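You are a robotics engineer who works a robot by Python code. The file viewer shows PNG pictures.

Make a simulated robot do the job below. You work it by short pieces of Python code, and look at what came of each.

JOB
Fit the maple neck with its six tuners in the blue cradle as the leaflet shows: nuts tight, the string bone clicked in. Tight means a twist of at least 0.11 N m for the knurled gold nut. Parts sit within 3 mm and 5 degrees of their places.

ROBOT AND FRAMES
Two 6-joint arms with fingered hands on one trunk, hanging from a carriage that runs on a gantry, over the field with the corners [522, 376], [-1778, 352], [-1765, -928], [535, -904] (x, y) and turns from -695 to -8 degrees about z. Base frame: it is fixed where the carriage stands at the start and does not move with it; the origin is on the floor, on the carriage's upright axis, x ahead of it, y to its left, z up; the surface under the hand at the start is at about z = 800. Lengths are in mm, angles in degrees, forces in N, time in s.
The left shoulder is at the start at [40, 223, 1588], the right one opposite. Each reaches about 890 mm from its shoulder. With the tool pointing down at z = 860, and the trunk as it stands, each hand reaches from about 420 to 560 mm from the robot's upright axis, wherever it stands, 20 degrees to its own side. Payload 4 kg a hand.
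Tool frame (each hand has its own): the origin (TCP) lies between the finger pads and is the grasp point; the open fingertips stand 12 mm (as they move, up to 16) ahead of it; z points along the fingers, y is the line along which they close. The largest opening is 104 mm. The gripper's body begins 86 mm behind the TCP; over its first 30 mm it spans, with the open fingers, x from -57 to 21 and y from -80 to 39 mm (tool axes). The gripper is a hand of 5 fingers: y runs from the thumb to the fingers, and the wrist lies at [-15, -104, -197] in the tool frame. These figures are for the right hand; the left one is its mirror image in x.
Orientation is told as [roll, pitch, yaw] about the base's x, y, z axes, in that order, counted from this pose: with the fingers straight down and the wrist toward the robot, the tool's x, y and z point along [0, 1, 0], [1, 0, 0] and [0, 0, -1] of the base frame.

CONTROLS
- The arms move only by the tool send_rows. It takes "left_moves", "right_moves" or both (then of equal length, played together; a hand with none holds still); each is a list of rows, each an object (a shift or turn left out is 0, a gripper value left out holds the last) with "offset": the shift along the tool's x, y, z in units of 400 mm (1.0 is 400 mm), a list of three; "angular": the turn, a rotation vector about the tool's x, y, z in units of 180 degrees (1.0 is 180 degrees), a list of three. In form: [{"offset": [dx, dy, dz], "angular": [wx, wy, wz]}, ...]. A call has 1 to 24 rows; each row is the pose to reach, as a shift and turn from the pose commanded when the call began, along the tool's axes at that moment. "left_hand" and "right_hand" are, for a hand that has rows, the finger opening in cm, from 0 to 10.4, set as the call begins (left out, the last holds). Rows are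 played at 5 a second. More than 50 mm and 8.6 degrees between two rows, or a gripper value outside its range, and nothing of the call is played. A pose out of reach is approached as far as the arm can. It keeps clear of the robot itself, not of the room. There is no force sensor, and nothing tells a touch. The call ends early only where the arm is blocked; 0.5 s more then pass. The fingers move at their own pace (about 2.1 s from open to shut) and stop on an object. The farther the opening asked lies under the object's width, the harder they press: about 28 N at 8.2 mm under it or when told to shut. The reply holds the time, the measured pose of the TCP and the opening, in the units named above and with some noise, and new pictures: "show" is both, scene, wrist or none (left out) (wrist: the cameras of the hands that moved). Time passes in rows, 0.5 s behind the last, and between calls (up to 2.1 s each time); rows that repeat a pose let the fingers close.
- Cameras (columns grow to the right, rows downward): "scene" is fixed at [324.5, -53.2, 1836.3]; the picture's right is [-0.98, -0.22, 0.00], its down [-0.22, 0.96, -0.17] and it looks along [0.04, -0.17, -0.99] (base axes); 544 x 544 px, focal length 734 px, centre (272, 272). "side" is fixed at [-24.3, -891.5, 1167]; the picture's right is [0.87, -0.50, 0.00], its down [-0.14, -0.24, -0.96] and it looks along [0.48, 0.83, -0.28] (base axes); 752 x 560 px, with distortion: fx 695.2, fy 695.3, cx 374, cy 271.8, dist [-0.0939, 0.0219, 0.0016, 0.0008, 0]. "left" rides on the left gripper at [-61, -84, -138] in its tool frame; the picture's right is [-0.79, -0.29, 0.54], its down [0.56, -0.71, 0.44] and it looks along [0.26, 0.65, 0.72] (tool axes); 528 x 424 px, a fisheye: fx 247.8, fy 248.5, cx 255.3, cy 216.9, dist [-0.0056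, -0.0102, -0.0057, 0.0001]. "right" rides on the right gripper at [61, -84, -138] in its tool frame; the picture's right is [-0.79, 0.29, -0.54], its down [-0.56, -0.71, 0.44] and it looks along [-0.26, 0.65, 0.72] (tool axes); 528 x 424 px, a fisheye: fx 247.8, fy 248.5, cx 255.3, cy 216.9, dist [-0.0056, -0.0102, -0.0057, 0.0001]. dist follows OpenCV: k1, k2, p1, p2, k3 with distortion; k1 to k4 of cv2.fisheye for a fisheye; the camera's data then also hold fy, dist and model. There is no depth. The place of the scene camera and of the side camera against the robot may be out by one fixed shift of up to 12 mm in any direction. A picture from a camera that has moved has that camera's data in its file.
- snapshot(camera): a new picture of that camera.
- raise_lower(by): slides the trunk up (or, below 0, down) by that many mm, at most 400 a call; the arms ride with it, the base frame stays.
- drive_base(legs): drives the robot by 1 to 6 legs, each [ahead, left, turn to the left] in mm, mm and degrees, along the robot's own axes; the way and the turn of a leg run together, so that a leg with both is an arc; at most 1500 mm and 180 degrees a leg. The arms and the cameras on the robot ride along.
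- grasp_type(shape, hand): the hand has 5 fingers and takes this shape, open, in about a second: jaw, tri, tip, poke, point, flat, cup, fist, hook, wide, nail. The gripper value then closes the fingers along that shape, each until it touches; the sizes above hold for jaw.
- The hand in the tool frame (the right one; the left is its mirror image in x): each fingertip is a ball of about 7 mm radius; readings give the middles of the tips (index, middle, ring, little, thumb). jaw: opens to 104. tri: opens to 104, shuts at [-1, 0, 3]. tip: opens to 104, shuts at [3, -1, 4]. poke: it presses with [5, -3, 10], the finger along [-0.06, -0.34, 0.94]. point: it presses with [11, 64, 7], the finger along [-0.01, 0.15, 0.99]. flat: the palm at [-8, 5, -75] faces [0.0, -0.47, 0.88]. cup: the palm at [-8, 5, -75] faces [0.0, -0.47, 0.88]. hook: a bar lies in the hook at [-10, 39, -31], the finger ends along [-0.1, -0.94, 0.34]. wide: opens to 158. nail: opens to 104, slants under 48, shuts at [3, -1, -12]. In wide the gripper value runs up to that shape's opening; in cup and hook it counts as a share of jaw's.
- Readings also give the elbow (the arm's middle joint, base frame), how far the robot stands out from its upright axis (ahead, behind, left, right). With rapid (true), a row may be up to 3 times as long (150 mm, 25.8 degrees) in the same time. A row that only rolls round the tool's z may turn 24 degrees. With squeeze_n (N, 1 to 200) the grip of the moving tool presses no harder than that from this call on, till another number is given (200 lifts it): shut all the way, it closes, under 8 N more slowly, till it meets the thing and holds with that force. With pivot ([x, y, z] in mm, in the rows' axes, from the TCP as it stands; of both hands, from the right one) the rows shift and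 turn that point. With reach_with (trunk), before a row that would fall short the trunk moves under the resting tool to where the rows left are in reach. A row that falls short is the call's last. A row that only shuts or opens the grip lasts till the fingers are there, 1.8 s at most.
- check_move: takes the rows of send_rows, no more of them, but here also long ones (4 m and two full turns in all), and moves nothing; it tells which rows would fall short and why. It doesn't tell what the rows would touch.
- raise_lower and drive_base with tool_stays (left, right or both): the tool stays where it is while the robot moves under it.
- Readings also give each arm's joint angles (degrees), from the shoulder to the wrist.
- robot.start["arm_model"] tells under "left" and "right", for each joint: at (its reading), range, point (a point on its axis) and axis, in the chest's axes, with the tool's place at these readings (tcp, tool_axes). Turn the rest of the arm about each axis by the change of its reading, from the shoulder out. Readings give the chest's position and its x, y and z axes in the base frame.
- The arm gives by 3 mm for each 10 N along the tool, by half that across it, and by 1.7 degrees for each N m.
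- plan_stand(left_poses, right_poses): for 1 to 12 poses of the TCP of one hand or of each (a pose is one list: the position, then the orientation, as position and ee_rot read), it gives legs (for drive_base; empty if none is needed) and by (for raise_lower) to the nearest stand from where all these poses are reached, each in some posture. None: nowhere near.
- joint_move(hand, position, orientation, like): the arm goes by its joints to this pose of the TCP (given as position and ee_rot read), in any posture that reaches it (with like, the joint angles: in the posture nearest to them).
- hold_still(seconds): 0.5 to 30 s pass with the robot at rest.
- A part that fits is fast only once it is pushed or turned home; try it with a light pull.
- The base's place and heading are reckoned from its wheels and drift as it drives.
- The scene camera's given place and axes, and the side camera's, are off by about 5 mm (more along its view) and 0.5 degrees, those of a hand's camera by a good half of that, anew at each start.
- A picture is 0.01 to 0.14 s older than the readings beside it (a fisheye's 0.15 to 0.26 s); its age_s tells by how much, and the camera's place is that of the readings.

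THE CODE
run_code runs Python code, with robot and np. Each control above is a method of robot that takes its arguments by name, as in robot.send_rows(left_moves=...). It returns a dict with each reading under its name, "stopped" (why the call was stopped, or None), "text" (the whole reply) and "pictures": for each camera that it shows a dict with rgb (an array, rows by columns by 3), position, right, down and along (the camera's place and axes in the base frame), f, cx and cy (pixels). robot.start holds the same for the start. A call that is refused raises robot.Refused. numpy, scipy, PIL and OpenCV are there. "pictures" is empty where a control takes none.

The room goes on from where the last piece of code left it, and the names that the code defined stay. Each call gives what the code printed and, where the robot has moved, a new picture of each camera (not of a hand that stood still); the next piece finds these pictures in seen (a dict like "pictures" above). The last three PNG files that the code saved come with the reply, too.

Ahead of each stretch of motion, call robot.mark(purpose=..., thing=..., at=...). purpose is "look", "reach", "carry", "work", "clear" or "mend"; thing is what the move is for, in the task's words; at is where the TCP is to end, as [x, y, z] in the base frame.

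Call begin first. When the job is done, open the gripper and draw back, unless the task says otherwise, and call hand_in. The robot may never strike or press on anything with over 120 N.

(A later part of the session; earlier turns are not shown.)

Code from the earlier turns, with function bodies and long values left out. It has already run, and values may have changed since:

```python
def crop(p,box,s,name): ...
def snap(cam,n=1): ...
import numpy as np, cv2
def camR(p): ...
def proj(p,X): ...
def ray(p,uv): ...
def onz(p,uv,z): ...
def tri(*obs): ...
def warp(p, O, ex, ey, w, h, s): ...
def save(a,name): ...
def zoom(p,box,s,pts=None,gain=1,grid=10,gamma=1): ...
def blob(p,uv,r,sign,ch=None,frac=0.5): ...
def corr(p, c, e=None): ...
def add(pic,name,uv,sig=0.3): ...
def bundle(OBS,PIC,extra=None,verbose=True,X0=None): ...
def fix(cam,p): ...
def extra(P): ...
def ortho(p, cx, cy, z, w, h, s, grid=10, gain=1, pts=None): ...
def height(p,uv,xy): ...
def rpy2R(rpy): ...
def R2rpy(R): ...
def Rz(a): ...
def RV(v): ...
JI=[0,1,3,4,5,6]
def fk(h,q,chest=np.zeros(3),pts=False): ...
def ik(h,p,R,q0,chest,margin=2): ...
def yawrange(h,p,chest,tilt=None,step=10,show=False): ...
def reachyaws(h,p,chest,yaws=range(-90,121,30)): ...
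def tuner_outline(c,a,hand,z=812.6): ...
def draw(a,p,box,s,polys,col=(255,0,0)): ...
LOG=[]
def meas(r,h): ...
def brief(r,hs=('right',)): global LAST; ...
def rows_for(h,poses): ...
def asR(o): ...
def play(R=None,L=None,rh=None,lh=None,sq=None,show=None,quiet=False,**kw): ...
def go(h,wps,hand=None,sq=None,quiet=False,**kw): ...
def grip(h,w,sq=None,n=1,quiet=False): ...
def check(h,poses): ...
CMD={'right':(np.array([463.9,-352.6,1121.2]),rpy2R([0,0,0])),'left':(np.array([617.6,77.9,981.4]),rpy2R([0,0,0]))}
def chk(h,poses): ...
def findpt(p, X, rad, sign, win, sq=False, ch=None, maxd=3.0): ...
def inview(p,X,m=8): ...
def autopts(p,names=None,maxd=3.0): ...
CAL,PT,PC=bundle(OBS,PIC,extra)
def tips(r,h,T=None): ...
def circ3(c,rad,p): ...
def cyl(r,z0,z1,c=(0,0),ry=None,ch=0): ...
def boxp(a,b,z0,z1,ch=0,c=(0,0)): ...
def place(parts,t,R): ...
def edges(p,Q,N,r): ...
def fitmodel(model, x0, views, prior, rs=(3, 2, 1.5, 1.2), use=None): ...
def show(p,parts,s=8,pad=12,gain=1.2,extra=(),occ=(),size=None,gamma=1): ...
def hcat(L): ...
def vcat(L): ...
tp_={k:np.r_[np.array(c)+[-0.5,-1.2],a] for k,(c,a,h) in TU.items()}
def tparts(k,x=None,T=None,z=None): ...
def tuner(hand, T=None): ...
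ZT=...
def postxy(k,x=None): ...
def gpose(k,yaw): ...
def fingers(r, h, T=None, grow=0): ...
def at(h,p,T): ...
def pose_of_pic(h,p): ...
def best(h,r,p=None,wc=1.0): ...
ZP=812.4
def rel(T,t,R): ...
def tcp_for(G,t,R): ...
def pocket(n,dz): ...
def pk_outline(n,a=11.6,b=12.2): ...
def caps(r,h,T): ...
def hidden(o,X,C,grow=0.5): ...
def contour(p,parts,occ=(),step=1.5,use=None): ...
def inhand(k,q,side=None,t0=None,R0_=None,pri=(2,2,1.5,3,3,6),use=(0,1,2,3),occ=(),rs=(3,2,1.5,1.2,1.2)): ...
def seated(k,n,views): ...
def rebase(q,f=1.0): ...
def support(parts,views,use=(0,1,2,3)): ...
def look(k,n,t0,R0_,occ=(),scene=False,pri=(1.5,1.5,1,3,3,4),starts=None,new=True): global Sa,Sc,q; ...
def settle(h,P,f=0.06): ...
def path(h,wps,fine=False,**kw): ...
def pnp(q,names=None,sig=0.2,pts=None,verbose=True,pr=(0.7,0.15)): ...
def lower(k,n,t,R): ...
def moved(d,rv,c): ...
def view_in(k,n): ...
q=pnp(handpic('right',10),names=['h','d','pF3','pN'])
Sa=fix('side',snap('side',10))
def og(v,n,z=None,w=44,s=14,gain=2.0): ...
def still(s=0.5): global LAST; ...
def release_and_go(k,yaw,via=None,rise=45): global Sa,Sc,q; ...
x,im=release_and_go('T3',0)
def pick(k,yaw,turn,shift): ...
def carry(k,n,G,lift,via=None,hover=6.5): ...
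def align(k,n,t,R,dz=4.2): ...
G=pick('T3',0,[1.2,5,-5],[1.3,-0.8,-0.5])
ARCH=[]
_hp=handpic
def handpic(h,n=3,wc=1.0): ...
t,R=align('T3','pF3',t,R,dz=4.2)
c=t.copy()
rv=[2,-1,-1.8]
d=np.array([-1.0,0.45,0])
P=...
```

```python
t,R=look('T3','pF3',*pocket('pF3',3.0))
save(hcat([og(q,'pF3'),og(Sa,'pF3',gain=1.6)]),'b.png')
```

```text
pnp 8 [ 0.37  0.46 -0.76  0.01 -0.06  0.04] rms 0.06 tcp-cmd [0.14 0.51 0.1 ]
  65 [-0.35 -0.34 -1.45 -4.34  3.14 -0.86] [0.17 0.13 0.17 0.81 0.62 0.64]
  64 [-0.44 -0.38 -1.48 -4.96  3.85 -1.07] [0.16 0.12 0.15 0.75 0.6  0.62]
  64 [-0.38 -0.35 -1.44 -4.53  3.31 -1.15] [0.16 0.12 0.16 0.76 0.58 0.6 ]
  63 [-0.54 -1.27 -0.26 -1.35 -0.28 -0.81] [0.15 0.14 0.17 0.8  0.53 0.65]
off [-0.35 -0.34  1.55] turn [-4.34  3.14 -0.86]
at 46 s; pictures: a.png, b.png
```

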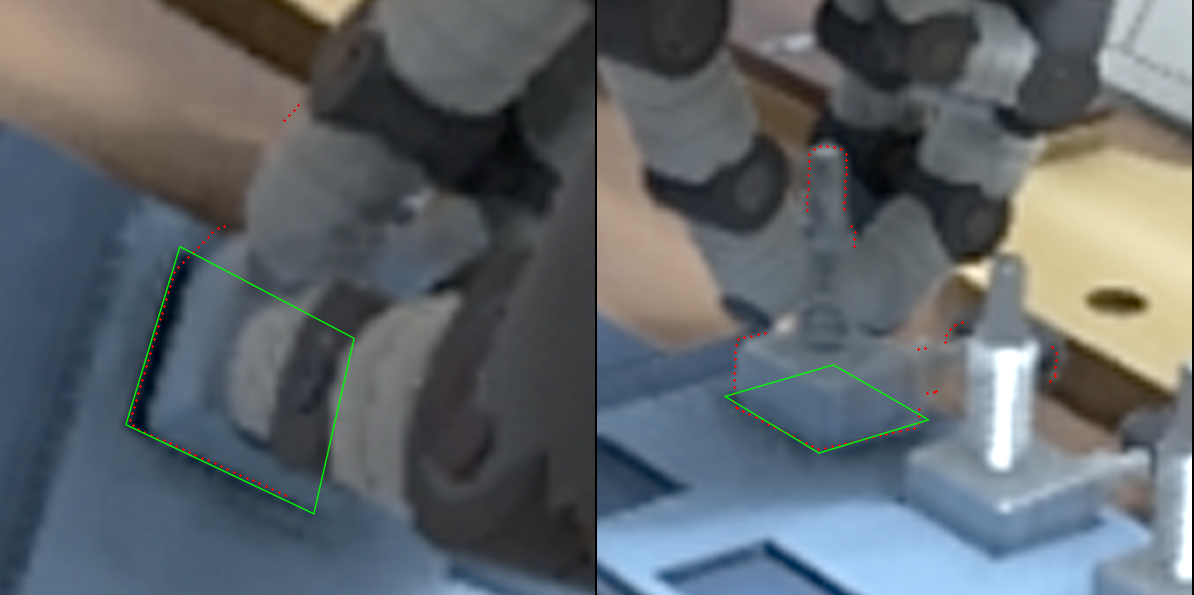

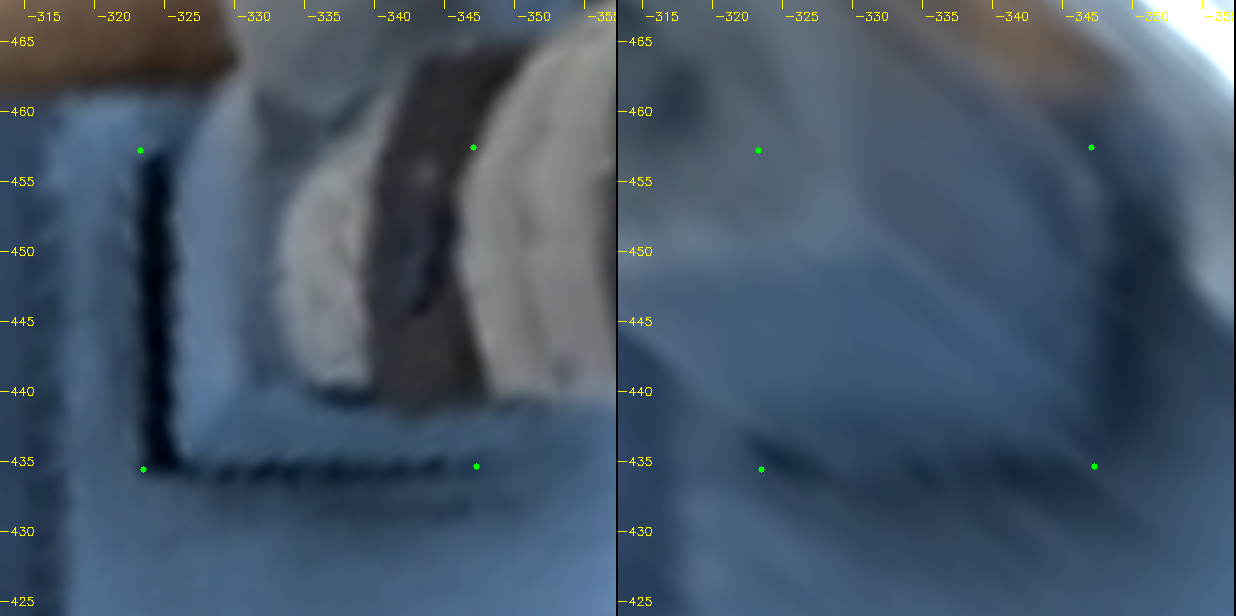

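```python
c=np.r_[PT['pF3'][:2],ZP]
robot.mark(purpose='mend',thing='tuner',at=(CMD['right'][0]+[0.4,1.1,0]).tolist())
P=[moved([0,0,2.6],[0,0,0],c),moved([0.4,1.1,3.4],[0,0,0],c)]
r=play(R=P,quiet=True); brief(still())
t,R=look('T3','pF3',*pocket('pF3',3.5))
save(hcat([og(q,'pF3'),og(Sa,'pF3',gain=1.6)]),'b.png')
```

```text
t 47.5 stopped None chest [0.2, -0.4, 1447.2]
  right [ 444.9 -330.7  842.4] [0.3, -4.2, -3.9] w 2.1 | meas-cmd [0.07 1.07 1.6 ] [-0.06 -0.07  0.21] q [-7.7, 8.1, 0.0, 88.6, 4.7, -39.8, 5.6]
pnp 8 [-0.34  0.34 -1.67  0.03 -0.08  0.04] rms 0.07 tcp-cmd [-0.55  0.81 -1.03]
  63 [-1.68  0.64  0.88 -0.07  2.09 -0.06] [0.17 0.14 0.16 0.75 0.56 0.65]
  63 [-1.55  0.66  0.88  0.28  1.57 -0.34] [0.17 0.13 0.16 0.73 0.51 0.61]
  63 [-1.5   0.68  0.88  0.49  1.3  -0.47] [0.17 0.14 0.16 0.78 0.55 0.6 ]
  62 [-1.52  0.62  0.83  0.06  1.59 -0.41] [0.17 0.14 0.16 0.78 0.56 0.59]
off [-1.68  0.64  4.38] turn [-0.07  2.09 -0.06]
at 47 s; pictures: scene, side, a.png, b.png
```

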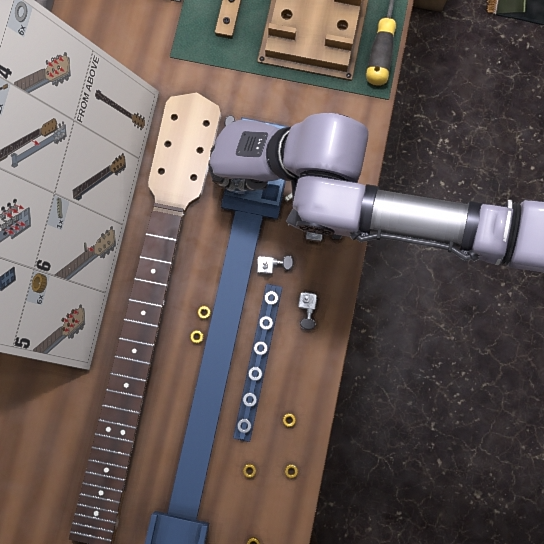

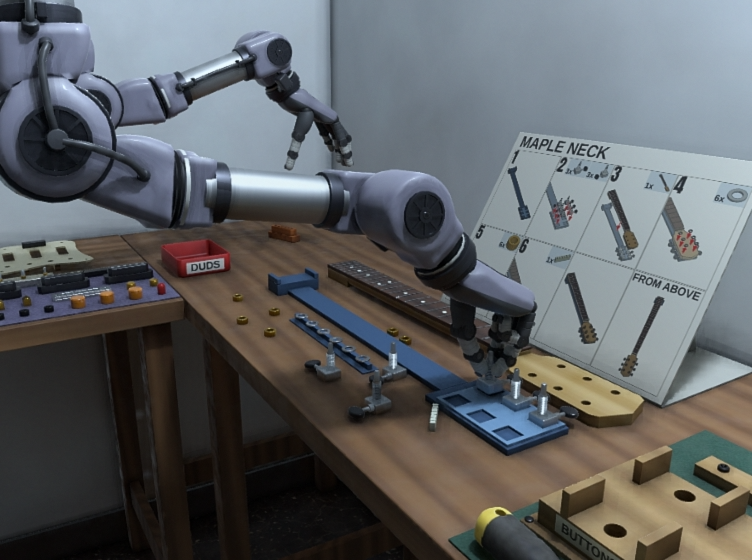

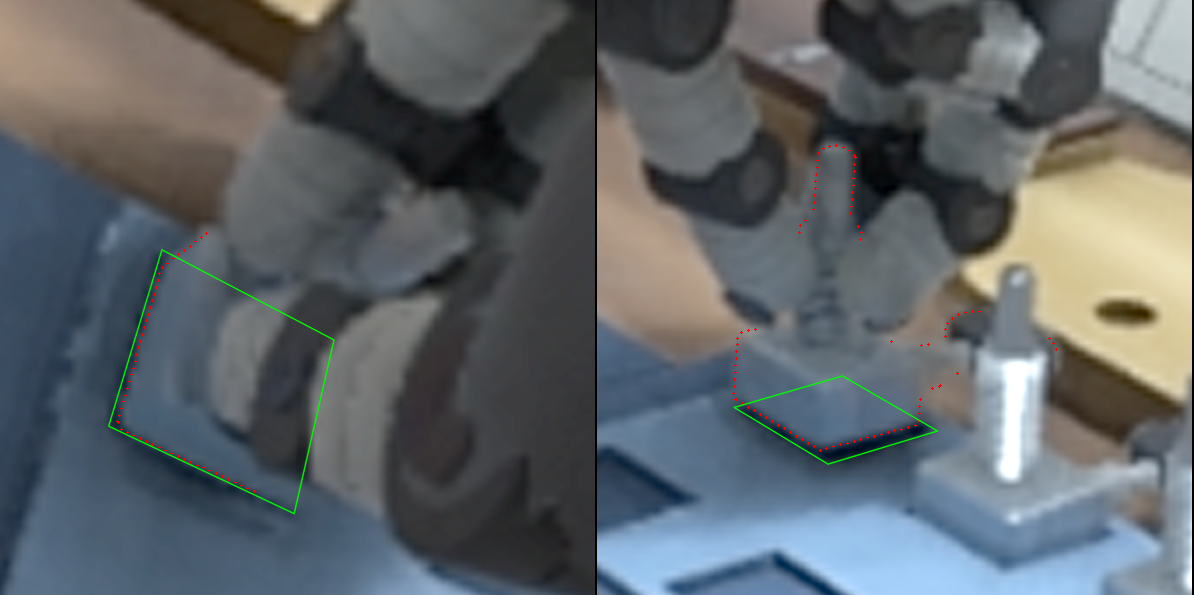

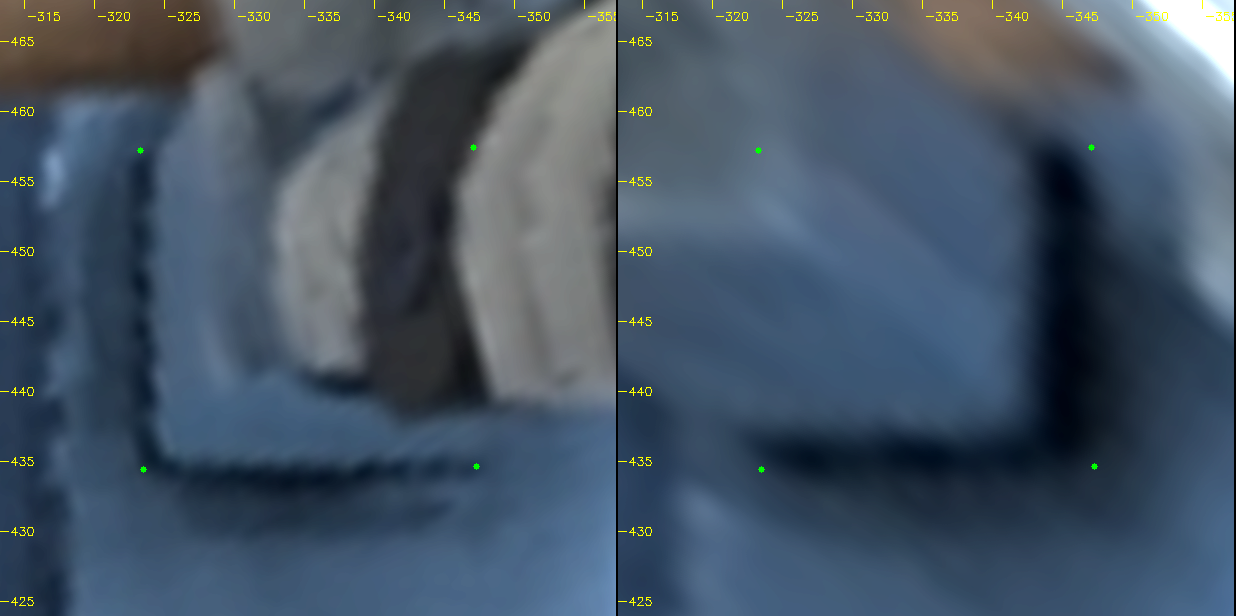

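```python
P=[moved([0.9,-0.6,-0.8],[0,0,0],c)]
r=play(R=P,quiet=True); brief(still())
t,R=look('T3','pF3',*pocket('pF3',3.5))
save(hcat([og(q,'pF3'),og(Sa,'pF3',gain=1.6)]),'b.png')
```

```text
t 48.5 stopped None chest [0.2, -0.4, 1447.2]
  right [ 443.9 -332.1  840.4] [0.3, -4.2, -3.9] w 1.3 | meas-cmd [-1.83  0.27  0.4 ] [-0.06 -0.07  0.21] q [-7.7, 8.2, 0.0, 88.3, 4.8, -39.5, 5.6]
pnp 8 [-0.18  0.3  -1.06  0.01 -0.1   0.01] rms 0.05 tcp-cmd [-1.22  0.37 -1.32]
  69 [-1.   -0.23 -0.14 -0.63  2.17  0.7 ] [0.16 0.13 0.16 0.73 0.54 0.43]
  68 [-1.   -0.2  -0.1  -0.42  2.03  0.74] [0.16 0.13 0.16 0.74 0.54 0.43]
  68 [-0.93  0.04  0.14  1.65  0.17  1.04] [0.16 0.13 0.16 0.74 0.53 0.57]
  67 [-0.89 -0.09  0.03  0.63  0.8   1.02] [0.16 0.14 0.16 0.82 0.59 0.43]
off [-1.   -0.23  3.36] turn [-0.63  2.17  0.7 ]
at 48 s; pictures: scene, side, a.png, b.png
```

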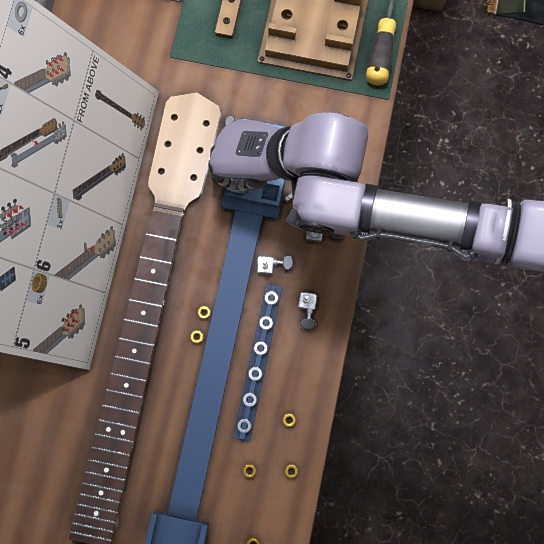

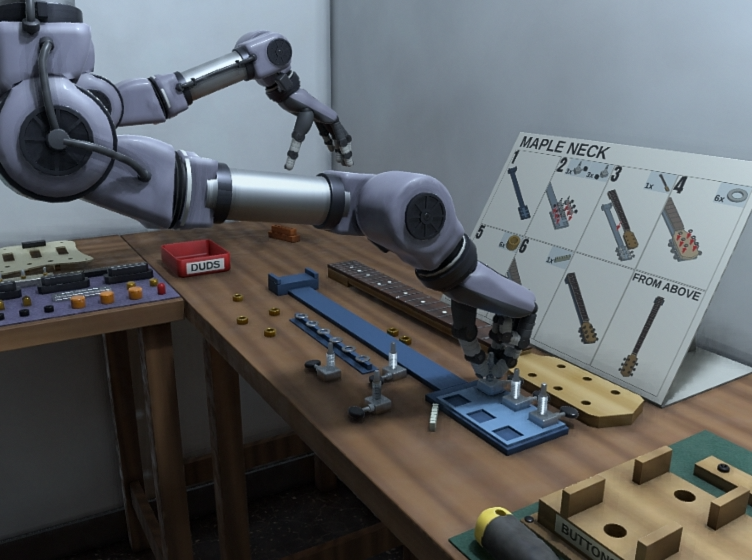

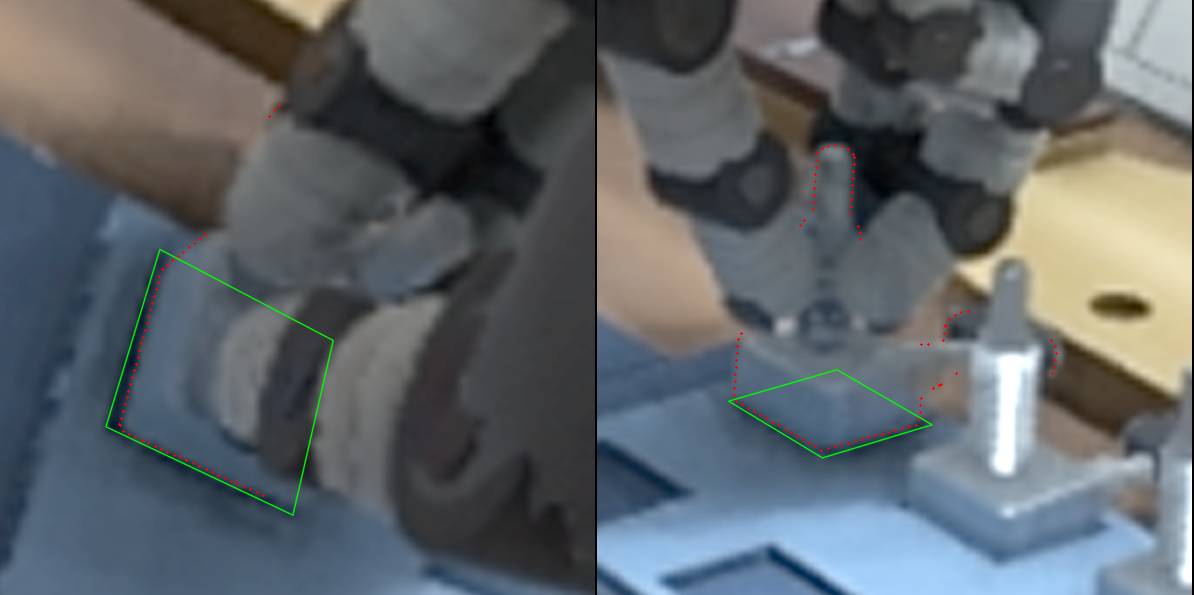

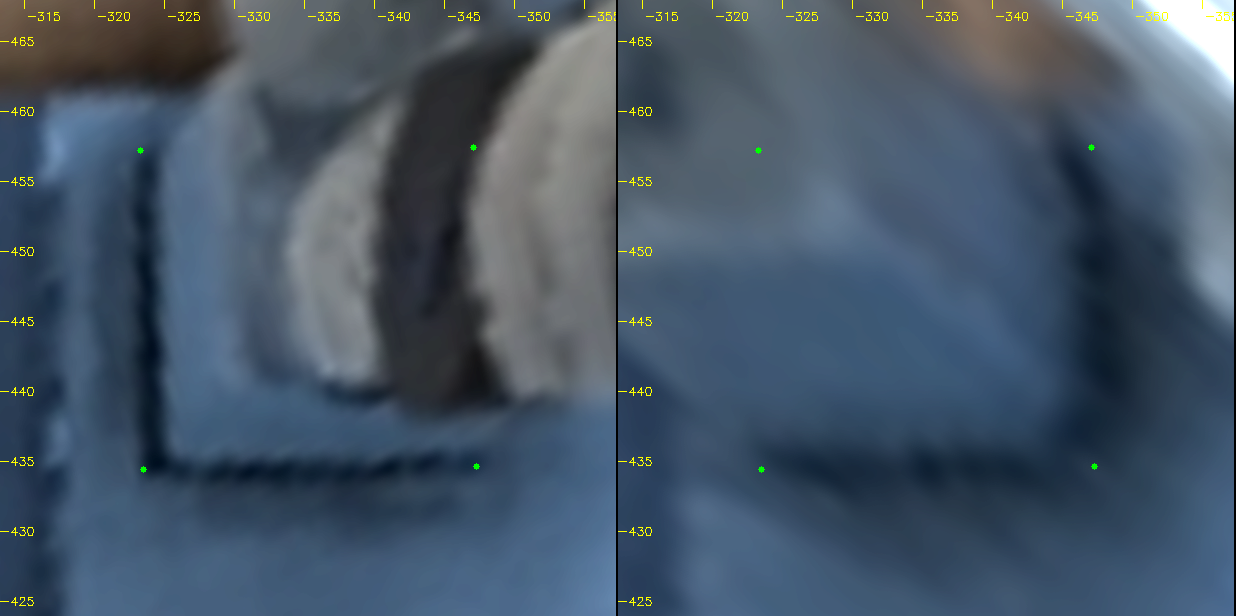

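```python
d=np.array([0.7,0.2,0])
P=[moved(d+[0,0,0.1],[0,0,0],c),moved(d+[0,0,-0.6],[0,0,0],c),moved(d+[0,0,-2],[0,0,0],c),moved(d+[0,0,-3.5],[0,0,0],c)]
r=play(R=P,quiet=True); brief(still())
view_in('T3','pF3')
```

```text
t 50.2 stopped None chest [0.2, -0.5, 1447.2]
  right [ 446.6 -330.5  839. ] [0.4, -4.4, -3.8] w 2.3 | meas-cmd [0.17 1.67 2.5 ] [ 0.03 -0.27  0.32] q [-7.2, 8.0, 0.0, 87.5, 4.8, -39.0, 5.4]
pnp 8 [ 0.25 -0.23 -1.08 -0.01 -0.13 -0.  ] rms 0.08 tcp-cmd [0.72 0.37 0.51]
at 50 s; pictures: scene, side, a.png
```

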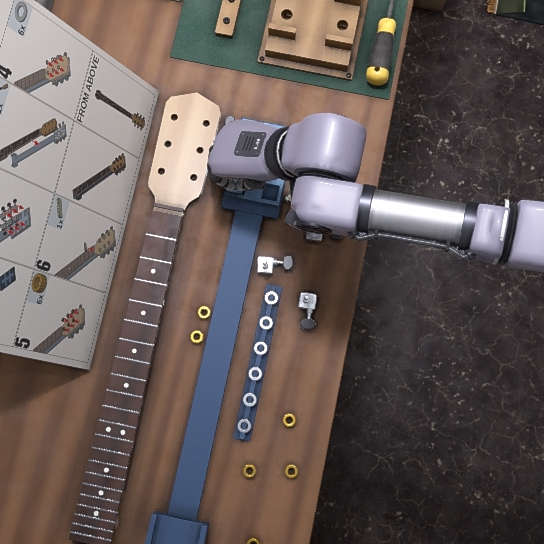

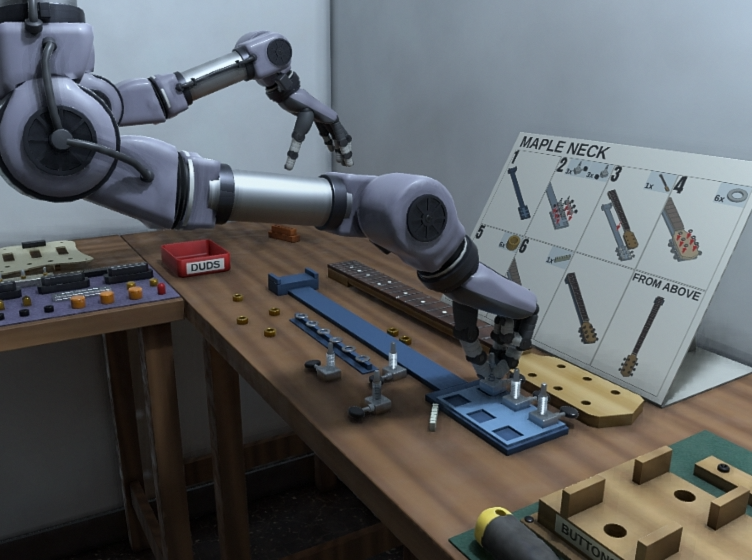

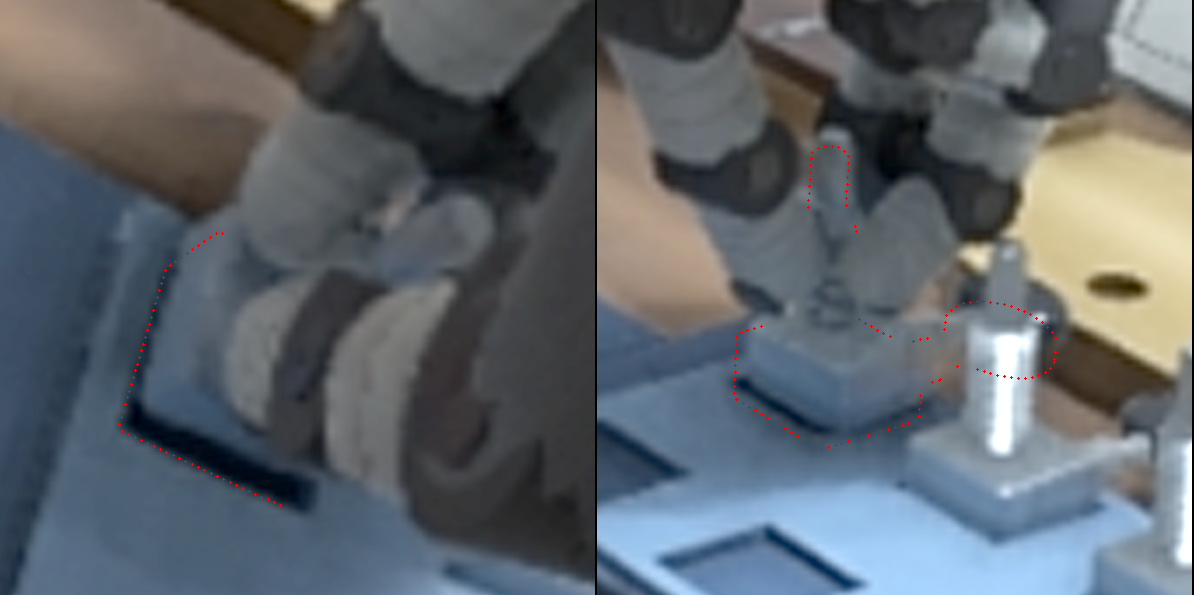

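```python
prev=None
for c_,r_ in LOG[2:]:
    qm=np.array(r_['right_joint angles']); qq,e=ik('right',*c_['right'],qm,np.array([0,0,1447.2]))
    if prev is not None: print('%5.1f'%r_['clock'],'step',(qq-prev)[JI],'err',(qm-qq)[JI],'fk-cmd',fk('right',qm,np.array([0,0,1447.2]))[0]-c_['right'][0])
    prev=qq
qm=np.array(LAST['right_joint angles']); p0_=fk('right',qm)[0]
for i in JI:
    q2=qm.copy(); q2[i]+=0.1; print(i,fk('right',q2)[0]-p0_)
t,R=look('T3','pF3',*pocket('pF3',3.0))
save(hcat([og(q,'pF3'),og(Sa,'pF3',gain=1.6)]),'a.png')
```

```text
11.0 step [ 27.63   1.27 -17.65  17.36 -10.23 -15.88] err [ 0.1   0.15 -0.04  0.04 -0.25 -0.08] fk-cmd [ 0.   -1.36  0.44]
 12.0 step [-1.84 -1.62  0.57 -3.9   4.63 -2.33] err [-0.07  0.16  0.19 -0.16 -0.18  0.35] fk-cmd [-0.18 -1.23  1.17]
 13.0 step [ 0.45 -0.31 -1.12  0.26  0.56 -0.74] err [-0.11  0.17  0.21 -0.13 -0.13  0.39] fk-cmd [-0.44 -1.21  1.05]
 14.5 step [ 0.06  0.07 -0.18  0.18  0.1  -0.15] err [-0.17  0.1   0.39 -0.31 -0.23  0.54] fk-cmd [-0.44 -0.41  1.55]
 18.3 step [  11.48   16.04  -10.74   39.39  -66.29 -112.56] err [-0.15  0.16  0.23  0.5  -0.25  0.2 ] fk-cmd [-1.11  0.86  1.23]
 19.4 step [  6.78  -5.72 -16.77  -8.85   4.14 -10.59] err [-0.82  0.29  1.5   0.75 -0.29  0.9 ] fk-cmd [-1.31  1.43  2.27]
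 20.7 step [ 0. -0. -0. -0.  0. -0.] err [-0.92  0.29  1.7   0.65 -0.29  1.  ] fk-cmd [-1.47  1.25  2.36]
 25.5 step [-19.27 -16.46  31.69 -42.74  58.86 132.59] err [ 0.05  0.24  0.01  0.69 -0.24 -0.49] fk-cmd [-0.33 -0.56 -0.05]
 26.3 step [-1.57  0.77  0.86  4.39  3.27 -8.37] err [ 0.11  0.17  0.15  0.2  -0.52  0.18] fk-cmd [ 0.35 -0.48  1.12]
 27.6 step [-0.44 -0.51 -1.22 -0.46  3.32  0.07] err [-0.05  0.18  0.47  0.26 -0.33  0.01] fk-cmd [0.78 0.08 2.53]
 28.6 step [ 0.45  1.29  0.08  4.19 -1.91 -2.01] err [-0.2   0.29  0.59  0.07 -0.33  0.41] fk-cmd [-0.14 -0.82  2.79]
 29.5 step [ 0.4   0.09  0.78 -0.7  -2.59  0.95] err [-0.    0.    0.01 -0.23  0.17  0.17] fk-cmd [ 0.64 -0.63  0.61]
 30.6 step [ 0.25 -0.31 -0.75  0.03  0.44 -0.42] err [-0.15  0.01  0.46 -0.56  0.02  0.39] fk-cmd [ 0.86 -0.46  2.63]
 31.4 step [-0.22  0.29  0.73 -0.04 -0.45  0.42] err [-0.13  0.02  0.33 -0.32 -0.02  0.27] fk-cmd [ 0.26 -0.2   1.65]
 32.8 step [ 0.28 -0.18 -0.93  0.25  0.58 -0.55] err [-0.01  0.    0.06 -0.27  0.1   0.23] fk-cmd [ 0.61 -0.57  0.8 ]
 34.8 step [-0.  0.  0.  0. -0.  0.] err [ 0.09 -0.1  -0.04 -0.27  0.1   0.13] fk-cmd [1.14 0.11 0.53]
 37.0 step [-26.52  -1.3   24.95 -16.49  -2.8   20.32] err [ 0.01  0.11  0.11  0.22  0.1  -0.29] fk-cmd [0.93 0.1  0.9 ]
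 38.3 step [ 2.55 -2.23 -7.63  0.65  4.93 -3.25] err [-0.24  0.23  0.34  0.27  0.07 -0.14] fk-cmd [-0.39 -0.29  1.5 ]
 40.2 step [-0.  0.  0.  0.  0.  0.] err [-0.34  0.23  0.34  0.27  0.07 -0.14] fk-cmd [-1.47 -0.29  1.08]
 42.3 step [ 23.54  -3.15 -13.91   5.2   -5.   -12.76] err [ 0.12 -0.32 -0.05 -0.53 -0.23  0.22] fk-cmd [ 0.27  1.55 -0.18]
 43.8 step [ 1.07 -2.26 -1.6  -9.71 -1.21 10.78] err [ 0.05 -0.06  0.25  0.19 -0.02 -0.25] fk-cmd [1.55 1.27 1.79]
 45.6 step [-0.49  0.41 -0.86  0.95  2.24  2.28] err [-0.15  0.02  0.51  0.04 -0.16 -0.13] fk-cmd [0.22 0.38 2.22]
 47.0 step [-0.1  -0.08  0.75 -0.16 -0.65  0.11] err [-0.15  0.    0.25  0.11 -0.01 -0.24] fk-cmd [-0.53  0.44  0.59]
 48.0 step [ 0.19  0.05 -0.34  0.1   0.15 -0.06] err [-0.35  0.05  0.39  0.11  0.04 -0.18] fk-cmd [-1.7   0.17  0.46]
 49.7 step [ 0.29 -0.13 -0.91 -0.03  0.62 -0.14] err [-0.13 -0.02  0.51  0.14 -0.08 -0.24] fk-cmd [0.65 0.95 2.34]
0 [1.06 0.   0.71]
1 [ 0.02 -0.96  0.19]
3 [0.47 0.11 0.72]
4 [-0.01  0.28 -0.09]
5 [0.33 0.01 0.21]
6 [0.02 0.06 0.02]
pnp 8 [ 0.25 -0.23 -1.08 -0.01 -0.13 -0.  ] rms 0.08 tcp-cmd [0.72 0.37 0.51]
  61 [ 2.41 -0.08 -0.24 -0.19 -2.08  0.32] [0.16 0.15 0.17 0.84 0.56 0.63]
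  61 [ 2.42 -0.13 -0.33 -0.87 -1.68  0.1 ] [0.16 0.15 0.17 0.89 0.6  0.64]
  58 [-1.1  -0.45 -0.79 -2.26  4.24 -1.15] [0.17 0.14 0.17 0.78 0.6  0.68]
  57 [-1.07 -0.13 -0.34  0.58  2.24  0.75] [0.16 0.15 0.17 0.76 0.57 0.65]
off [ 2.41 -0.08  2.76] turn [-0.19 -2.08  0.32]
at 50 s; pictures: a.png
```

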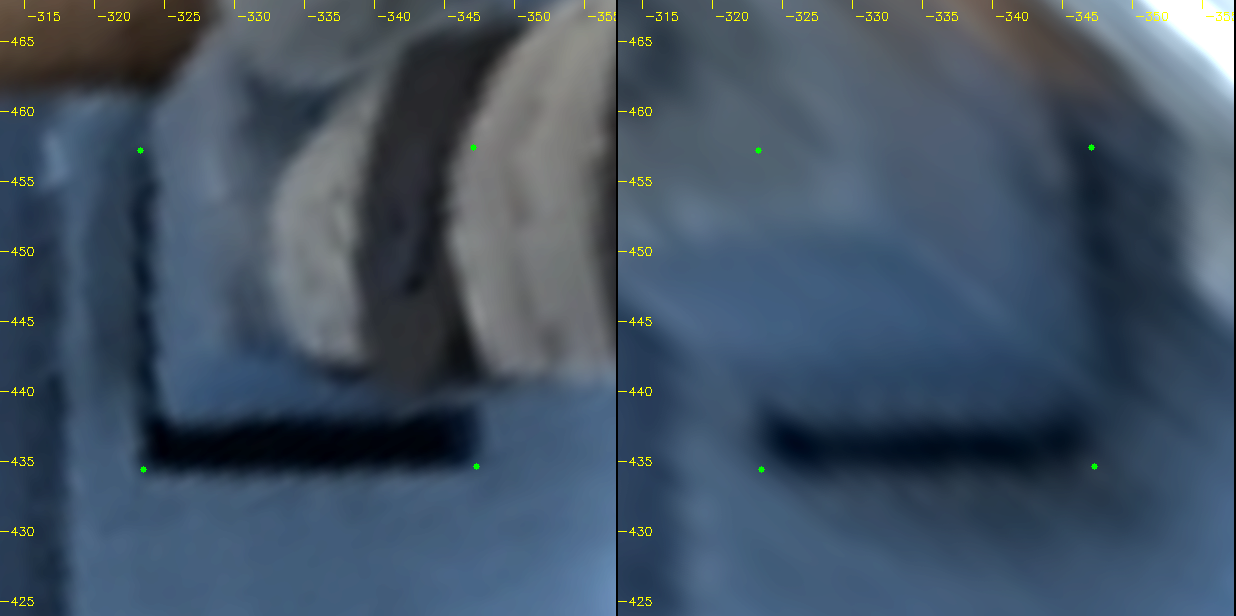

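```python
P=[moved([-0.8,0,1.0],[0,0,0],c),moved([-1.6,0,1.2],[0,0,0],c),moved([-2.3,0,1.2],[0,0,0],c),moved([-2.3,0,0.6],[0,0,0],c)]
r=play(R=P,quiet=True); brief(still())
view_in('T3','pF3')
```

```text
t 51.9 stopped None chest [0.2, -0.4, 1447.2]
  right [ 444.2 -332.9  837.8] [0.3, -4.3, -3.9] w 2.5 | meas-cmd [ 0.07 -0.73  0.7 ] [-0.06 -0.17  0.21] q [-7.6, 8.1, 0.0, 87.8, 4.8, -39.0, 5.5]
pnp 8 [ 0.2   0.19 -1.02  0.02 -0.1   0.05] rms 0.07 tcp-cmd [ 0.39  0.15 -0.62]
at 52 s; pictures: scene, side, a.png
```

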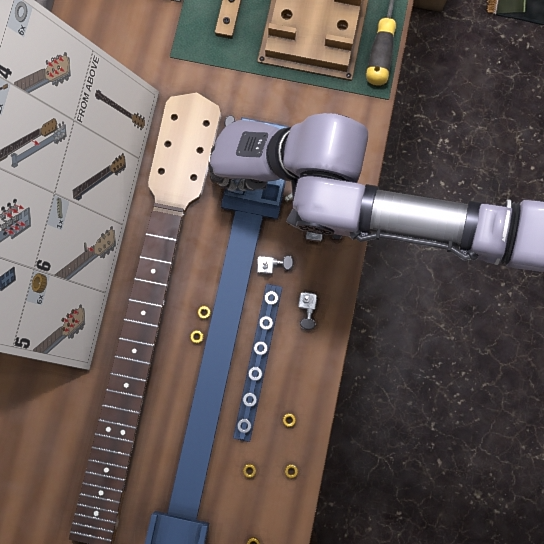

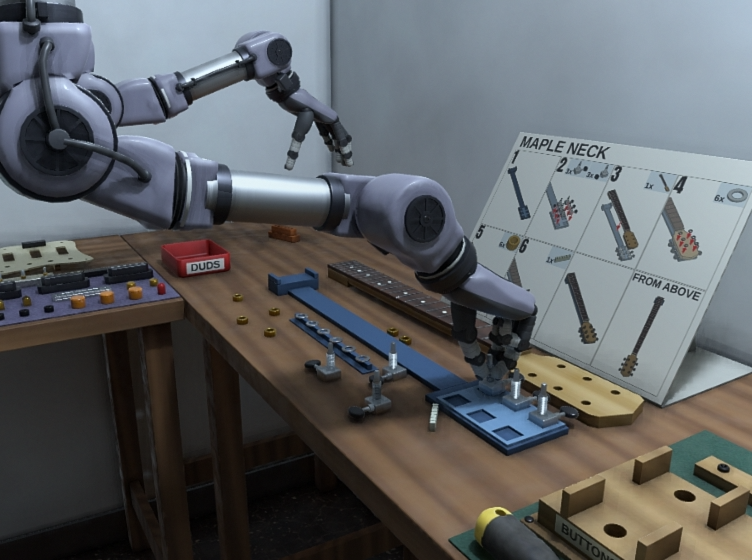

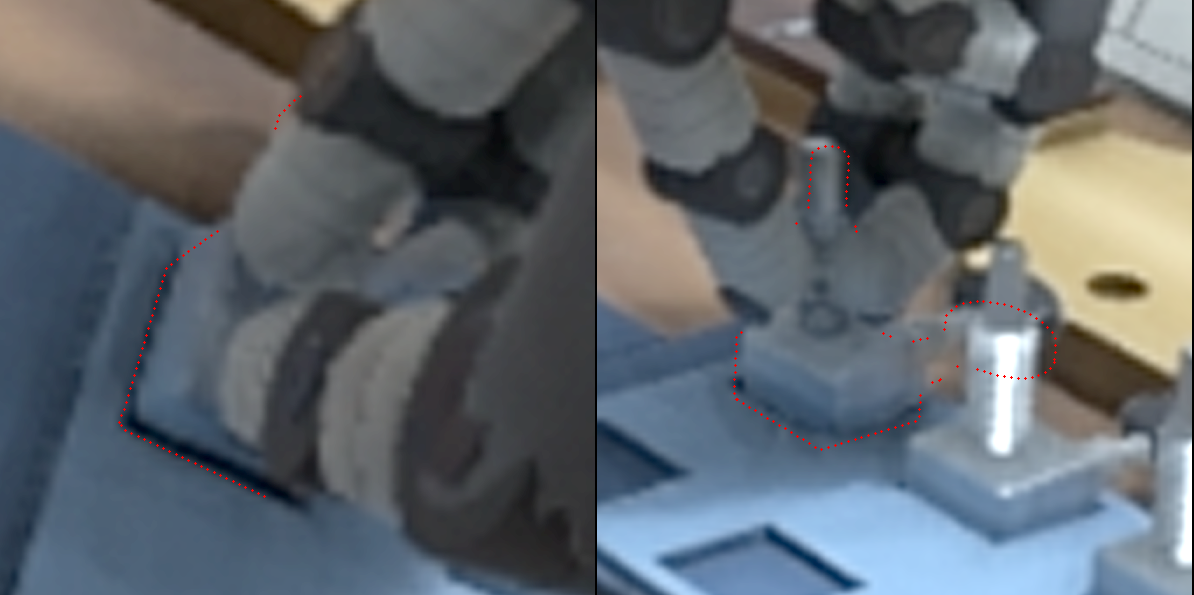

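```python
c2=CMD['right'][0]+[0,0,-4]
P=[moved([-0.4,0,0.5],[0,1.5,0],c2),moved([-0.8,0,0.5],[0,3,0],c2),moved([-0.6,0,-0.6],[0,3,0],c2)]
r=play(R=P,quiet=True); brief(still())
view_in('T3','pF3')
```

```text
t 53.4 stopped None chest [0.3, -0.6, 1447.2]
  right [ 443.8 -332.6  837.2] [0.0, -1.3, -3.9] w 1.7 | meas-cmd [ 0.06 -0.43  0.71] [-0.15 -0.15  0.2 ] q [-6.3, 8.0, 0.0, 87.7, 4.8, -43.3, 5.1]
pnp 7 [-0.64 -0.08 -1.34 -0.06 -0.06  0.08] rms 0.09 tcp-cmd [-0.3   0.16 -0.57]
at 53 s; pictures: scene, right, side, a.png
```

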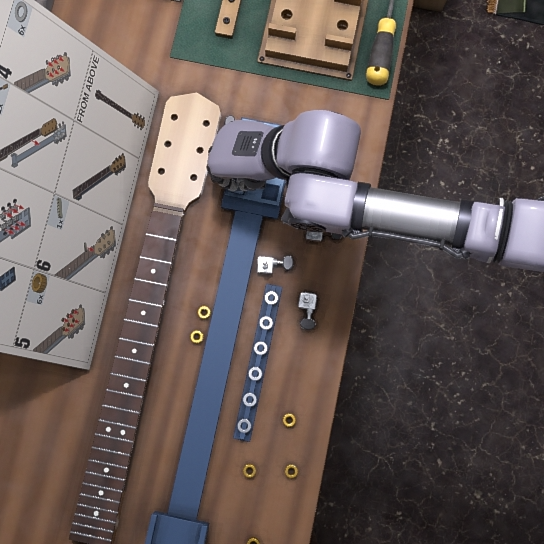

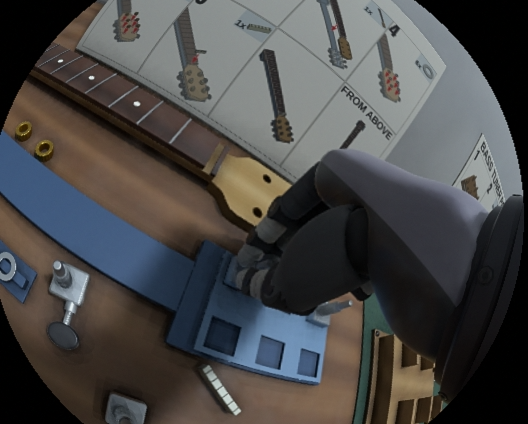

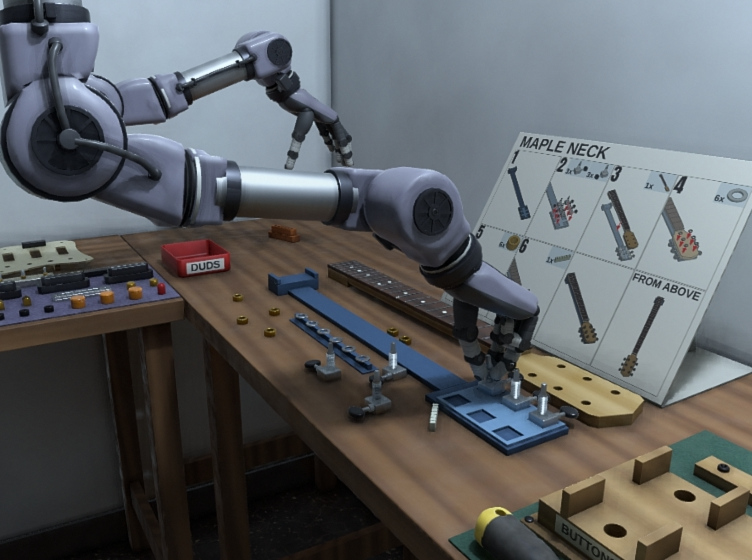

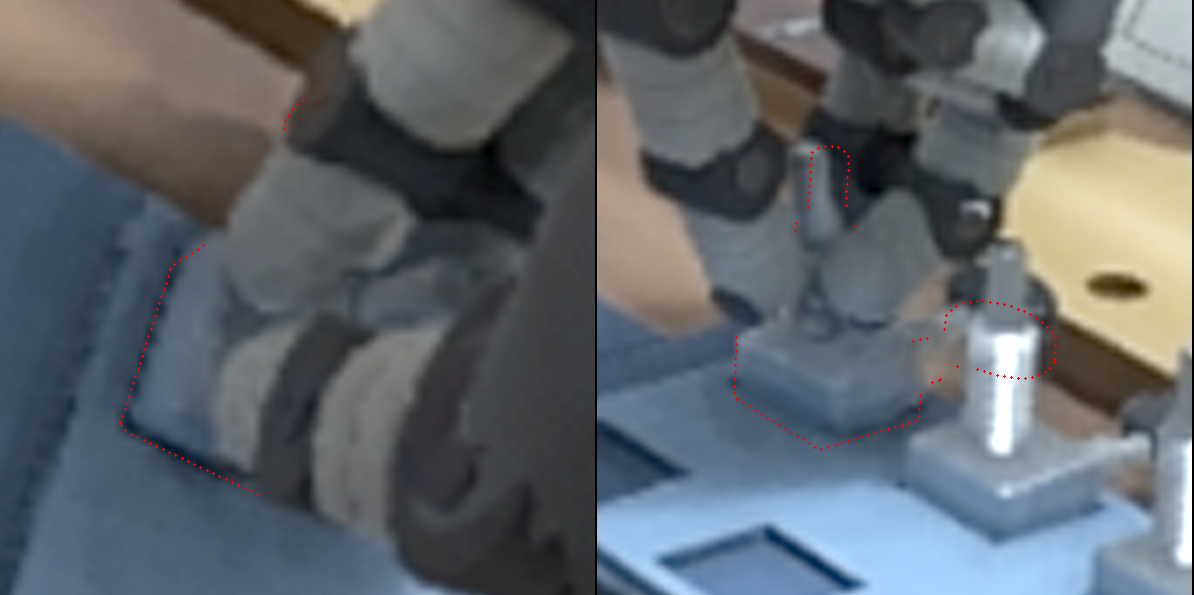

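```python
q=pnp(handpic('right',8),names=['h','d','pN']); Sa=fix('side',snap('side',8))
tt,RR=pocket('pF3',1.5)
t,R=look('T3','pF3',tt,RV([0,-6,0])@RR,new=False)
save(hcat([og(q,'pF3'),og(Sa,'pF3',gain=1.6)]),'b.png'); print(LAST['right_fingertips'])
```

```text
pnp 7 [-0.64 -0.08 -1.35 -0.06 -0.06  0.08] rms 0.09 tcp-cmd [-0.3   0.16 -0.58]
  56 [ 1.11 -0.24  0.45 -0.75 -1.1   1.03] [0.19 0.15 0.2  0.93 0.53 0.66]
  56 [ 1.37 -0.4   0.22 -2.5  -0.39  2.88] [0.17 0.13 0.17 0.78 0.51 0.42]
  56 [ 1.4  -0.43  0.21 -2.8  -0.34  2.83] [0.18 0.13 0.17 0.79 0.51 0.42]
  48 [-0.44 -0.08  0.53  1.07 -0.23  0.57] [0.17 0.15 0.2  0.87 0.56 0.68]
off [ 1.11 -0.24  1.95] turn [-0.69 -7.1   1.07]
[[5.7, 5.5, 4.0], [-9.9, 4.6, 3.8], [-26.2, -3.5, -65.7], [-43.5, -6.6, -70.9], [-0.2, -9.5, 3.2]]
at 53 s; pictures: a.png, b.png
```

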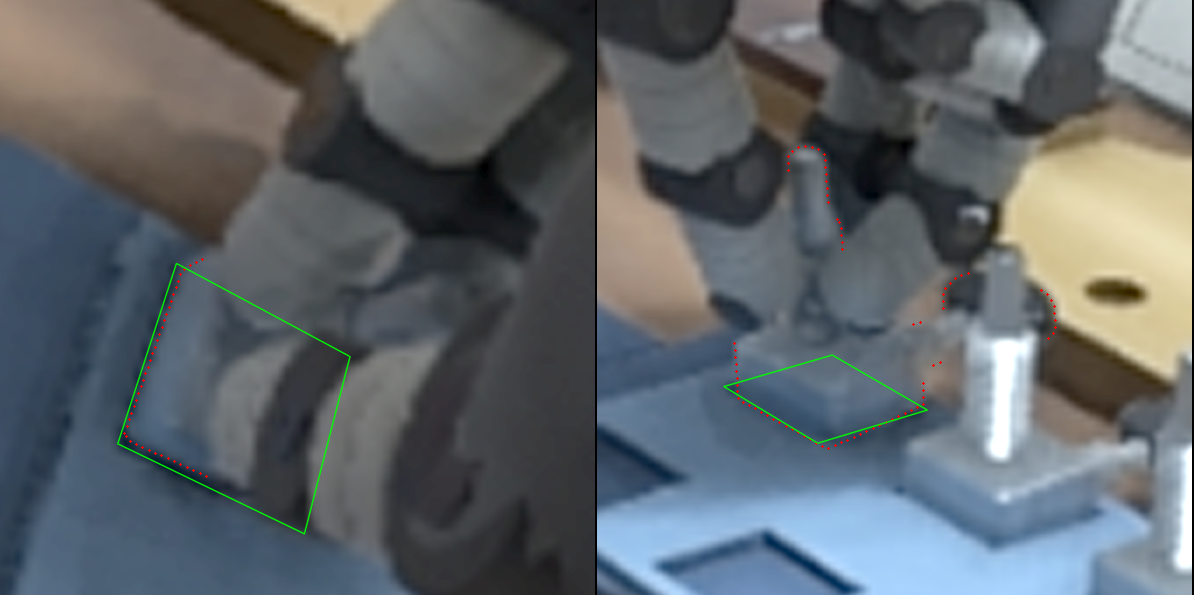

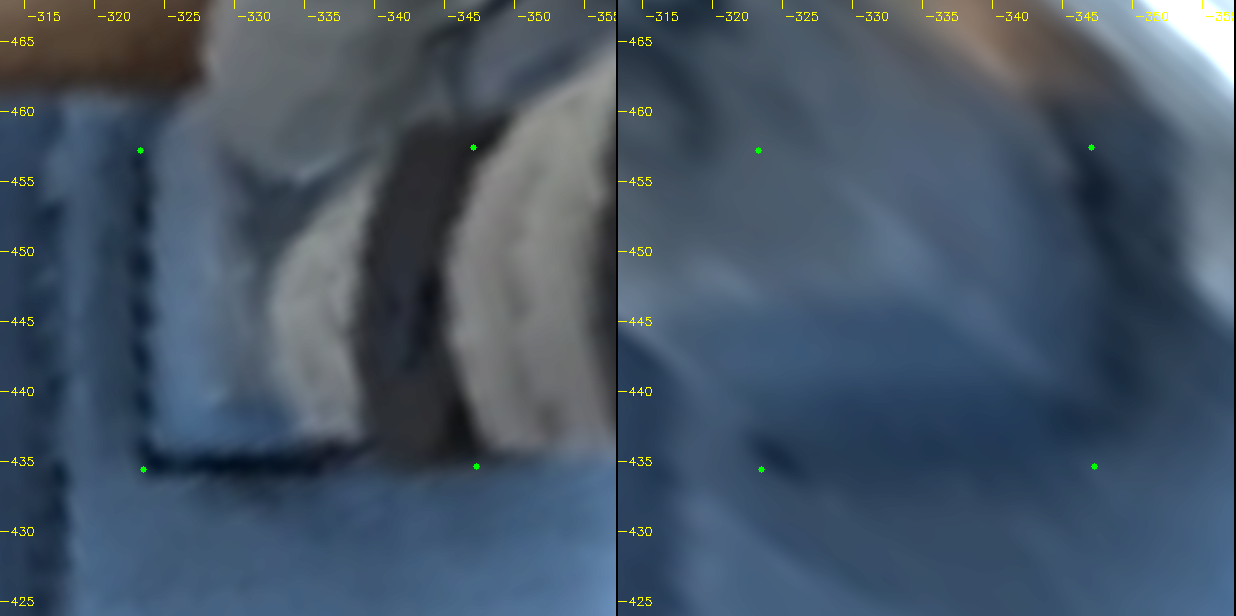

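```python
P=[moved([0,0,z],[0,0,0],c2) for z in(0.7,1.4,2.0)]
r=play(R=P,quiet=True); brief(still())
view_in('T3','pF3')
```

```text
t 54.6 stopped None chest [0.3, -0.4, 1447.1]
  right [ 444.1 -331.6  839.2] [0.0, -1.2, -3.9] w 0.4 | meas-cmd [0.36 0.57 0.71] [-0.14 -0.05  0.2 ] q [-6.3, 8.1, 0.0, 88.0, 5.0, -43.7, 5.2]
pnp 8 [-0.41  0.07 -1.31  0.01 -0.06  0.06] rms 0.08 tcp-cmd [-0.25  0.1  -1.01]
at 55 s; pictures: scene, side, a.png
```

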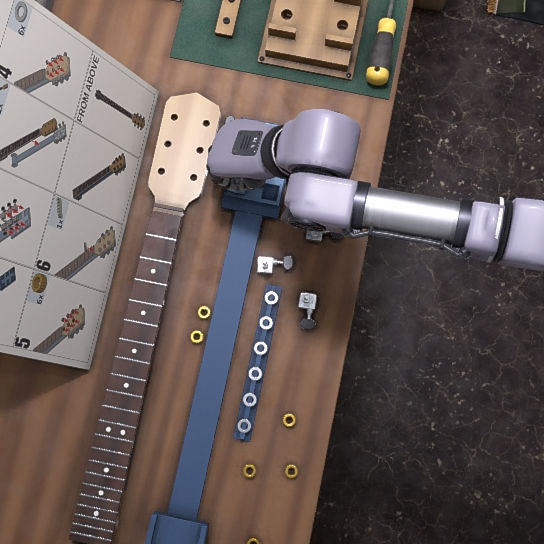

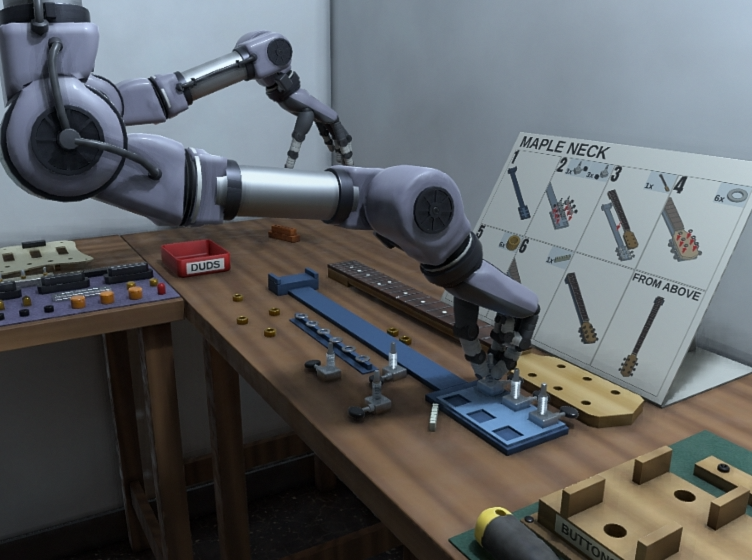

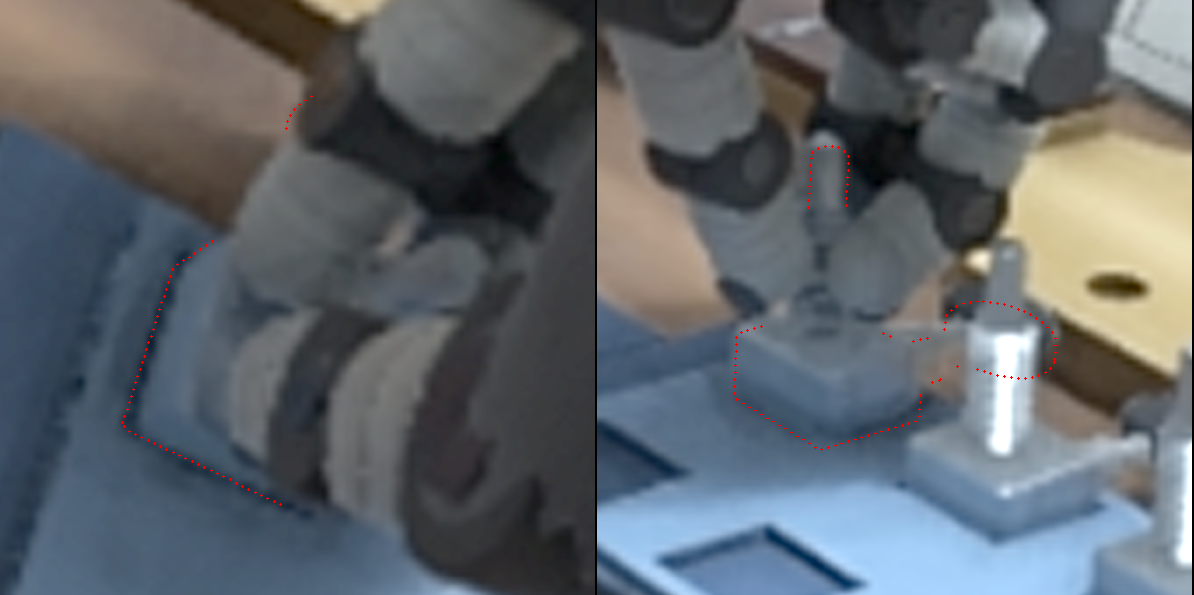

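```python
t,R=look('T3','pF3',*pocket('pF3',2.0))
save(hcat([og(q,'pF3'),og(Sa,'pF3',gain=1.6)]),'a.png')
```

```text
pnp 8 [-0.41  0.07 -1.31  0.02 -0.06  0.06] rms 0.08 tcp-cmd [-0.25  0.1  -1.01]
  63 [-0.39 -0.29  0.37 -0.6  -0.88  1.25] [0.14 0.13 0.17 0.72 0.48 0.39]
  63 [-0.38 -0.3   0.36 -0.63 -0.92  1.34] [0.14 0.13 0.17 0.74 0.5  0.41]
  62 [-0.4  -0.22  0.41  0.   -1.07  1.36] [0.14 0.13 0.17 0.75 0.51 0.42]
  62 [-0.41 -0.26  0.4  -0.36 -0.89  1.26] [0.14 0.13 0.17 0.72 0.48 0.39]
off [-0.39 -0.29  2.37] turn [-0.6  -0.88  1.25]
at 55 s; pictures: a.png
```

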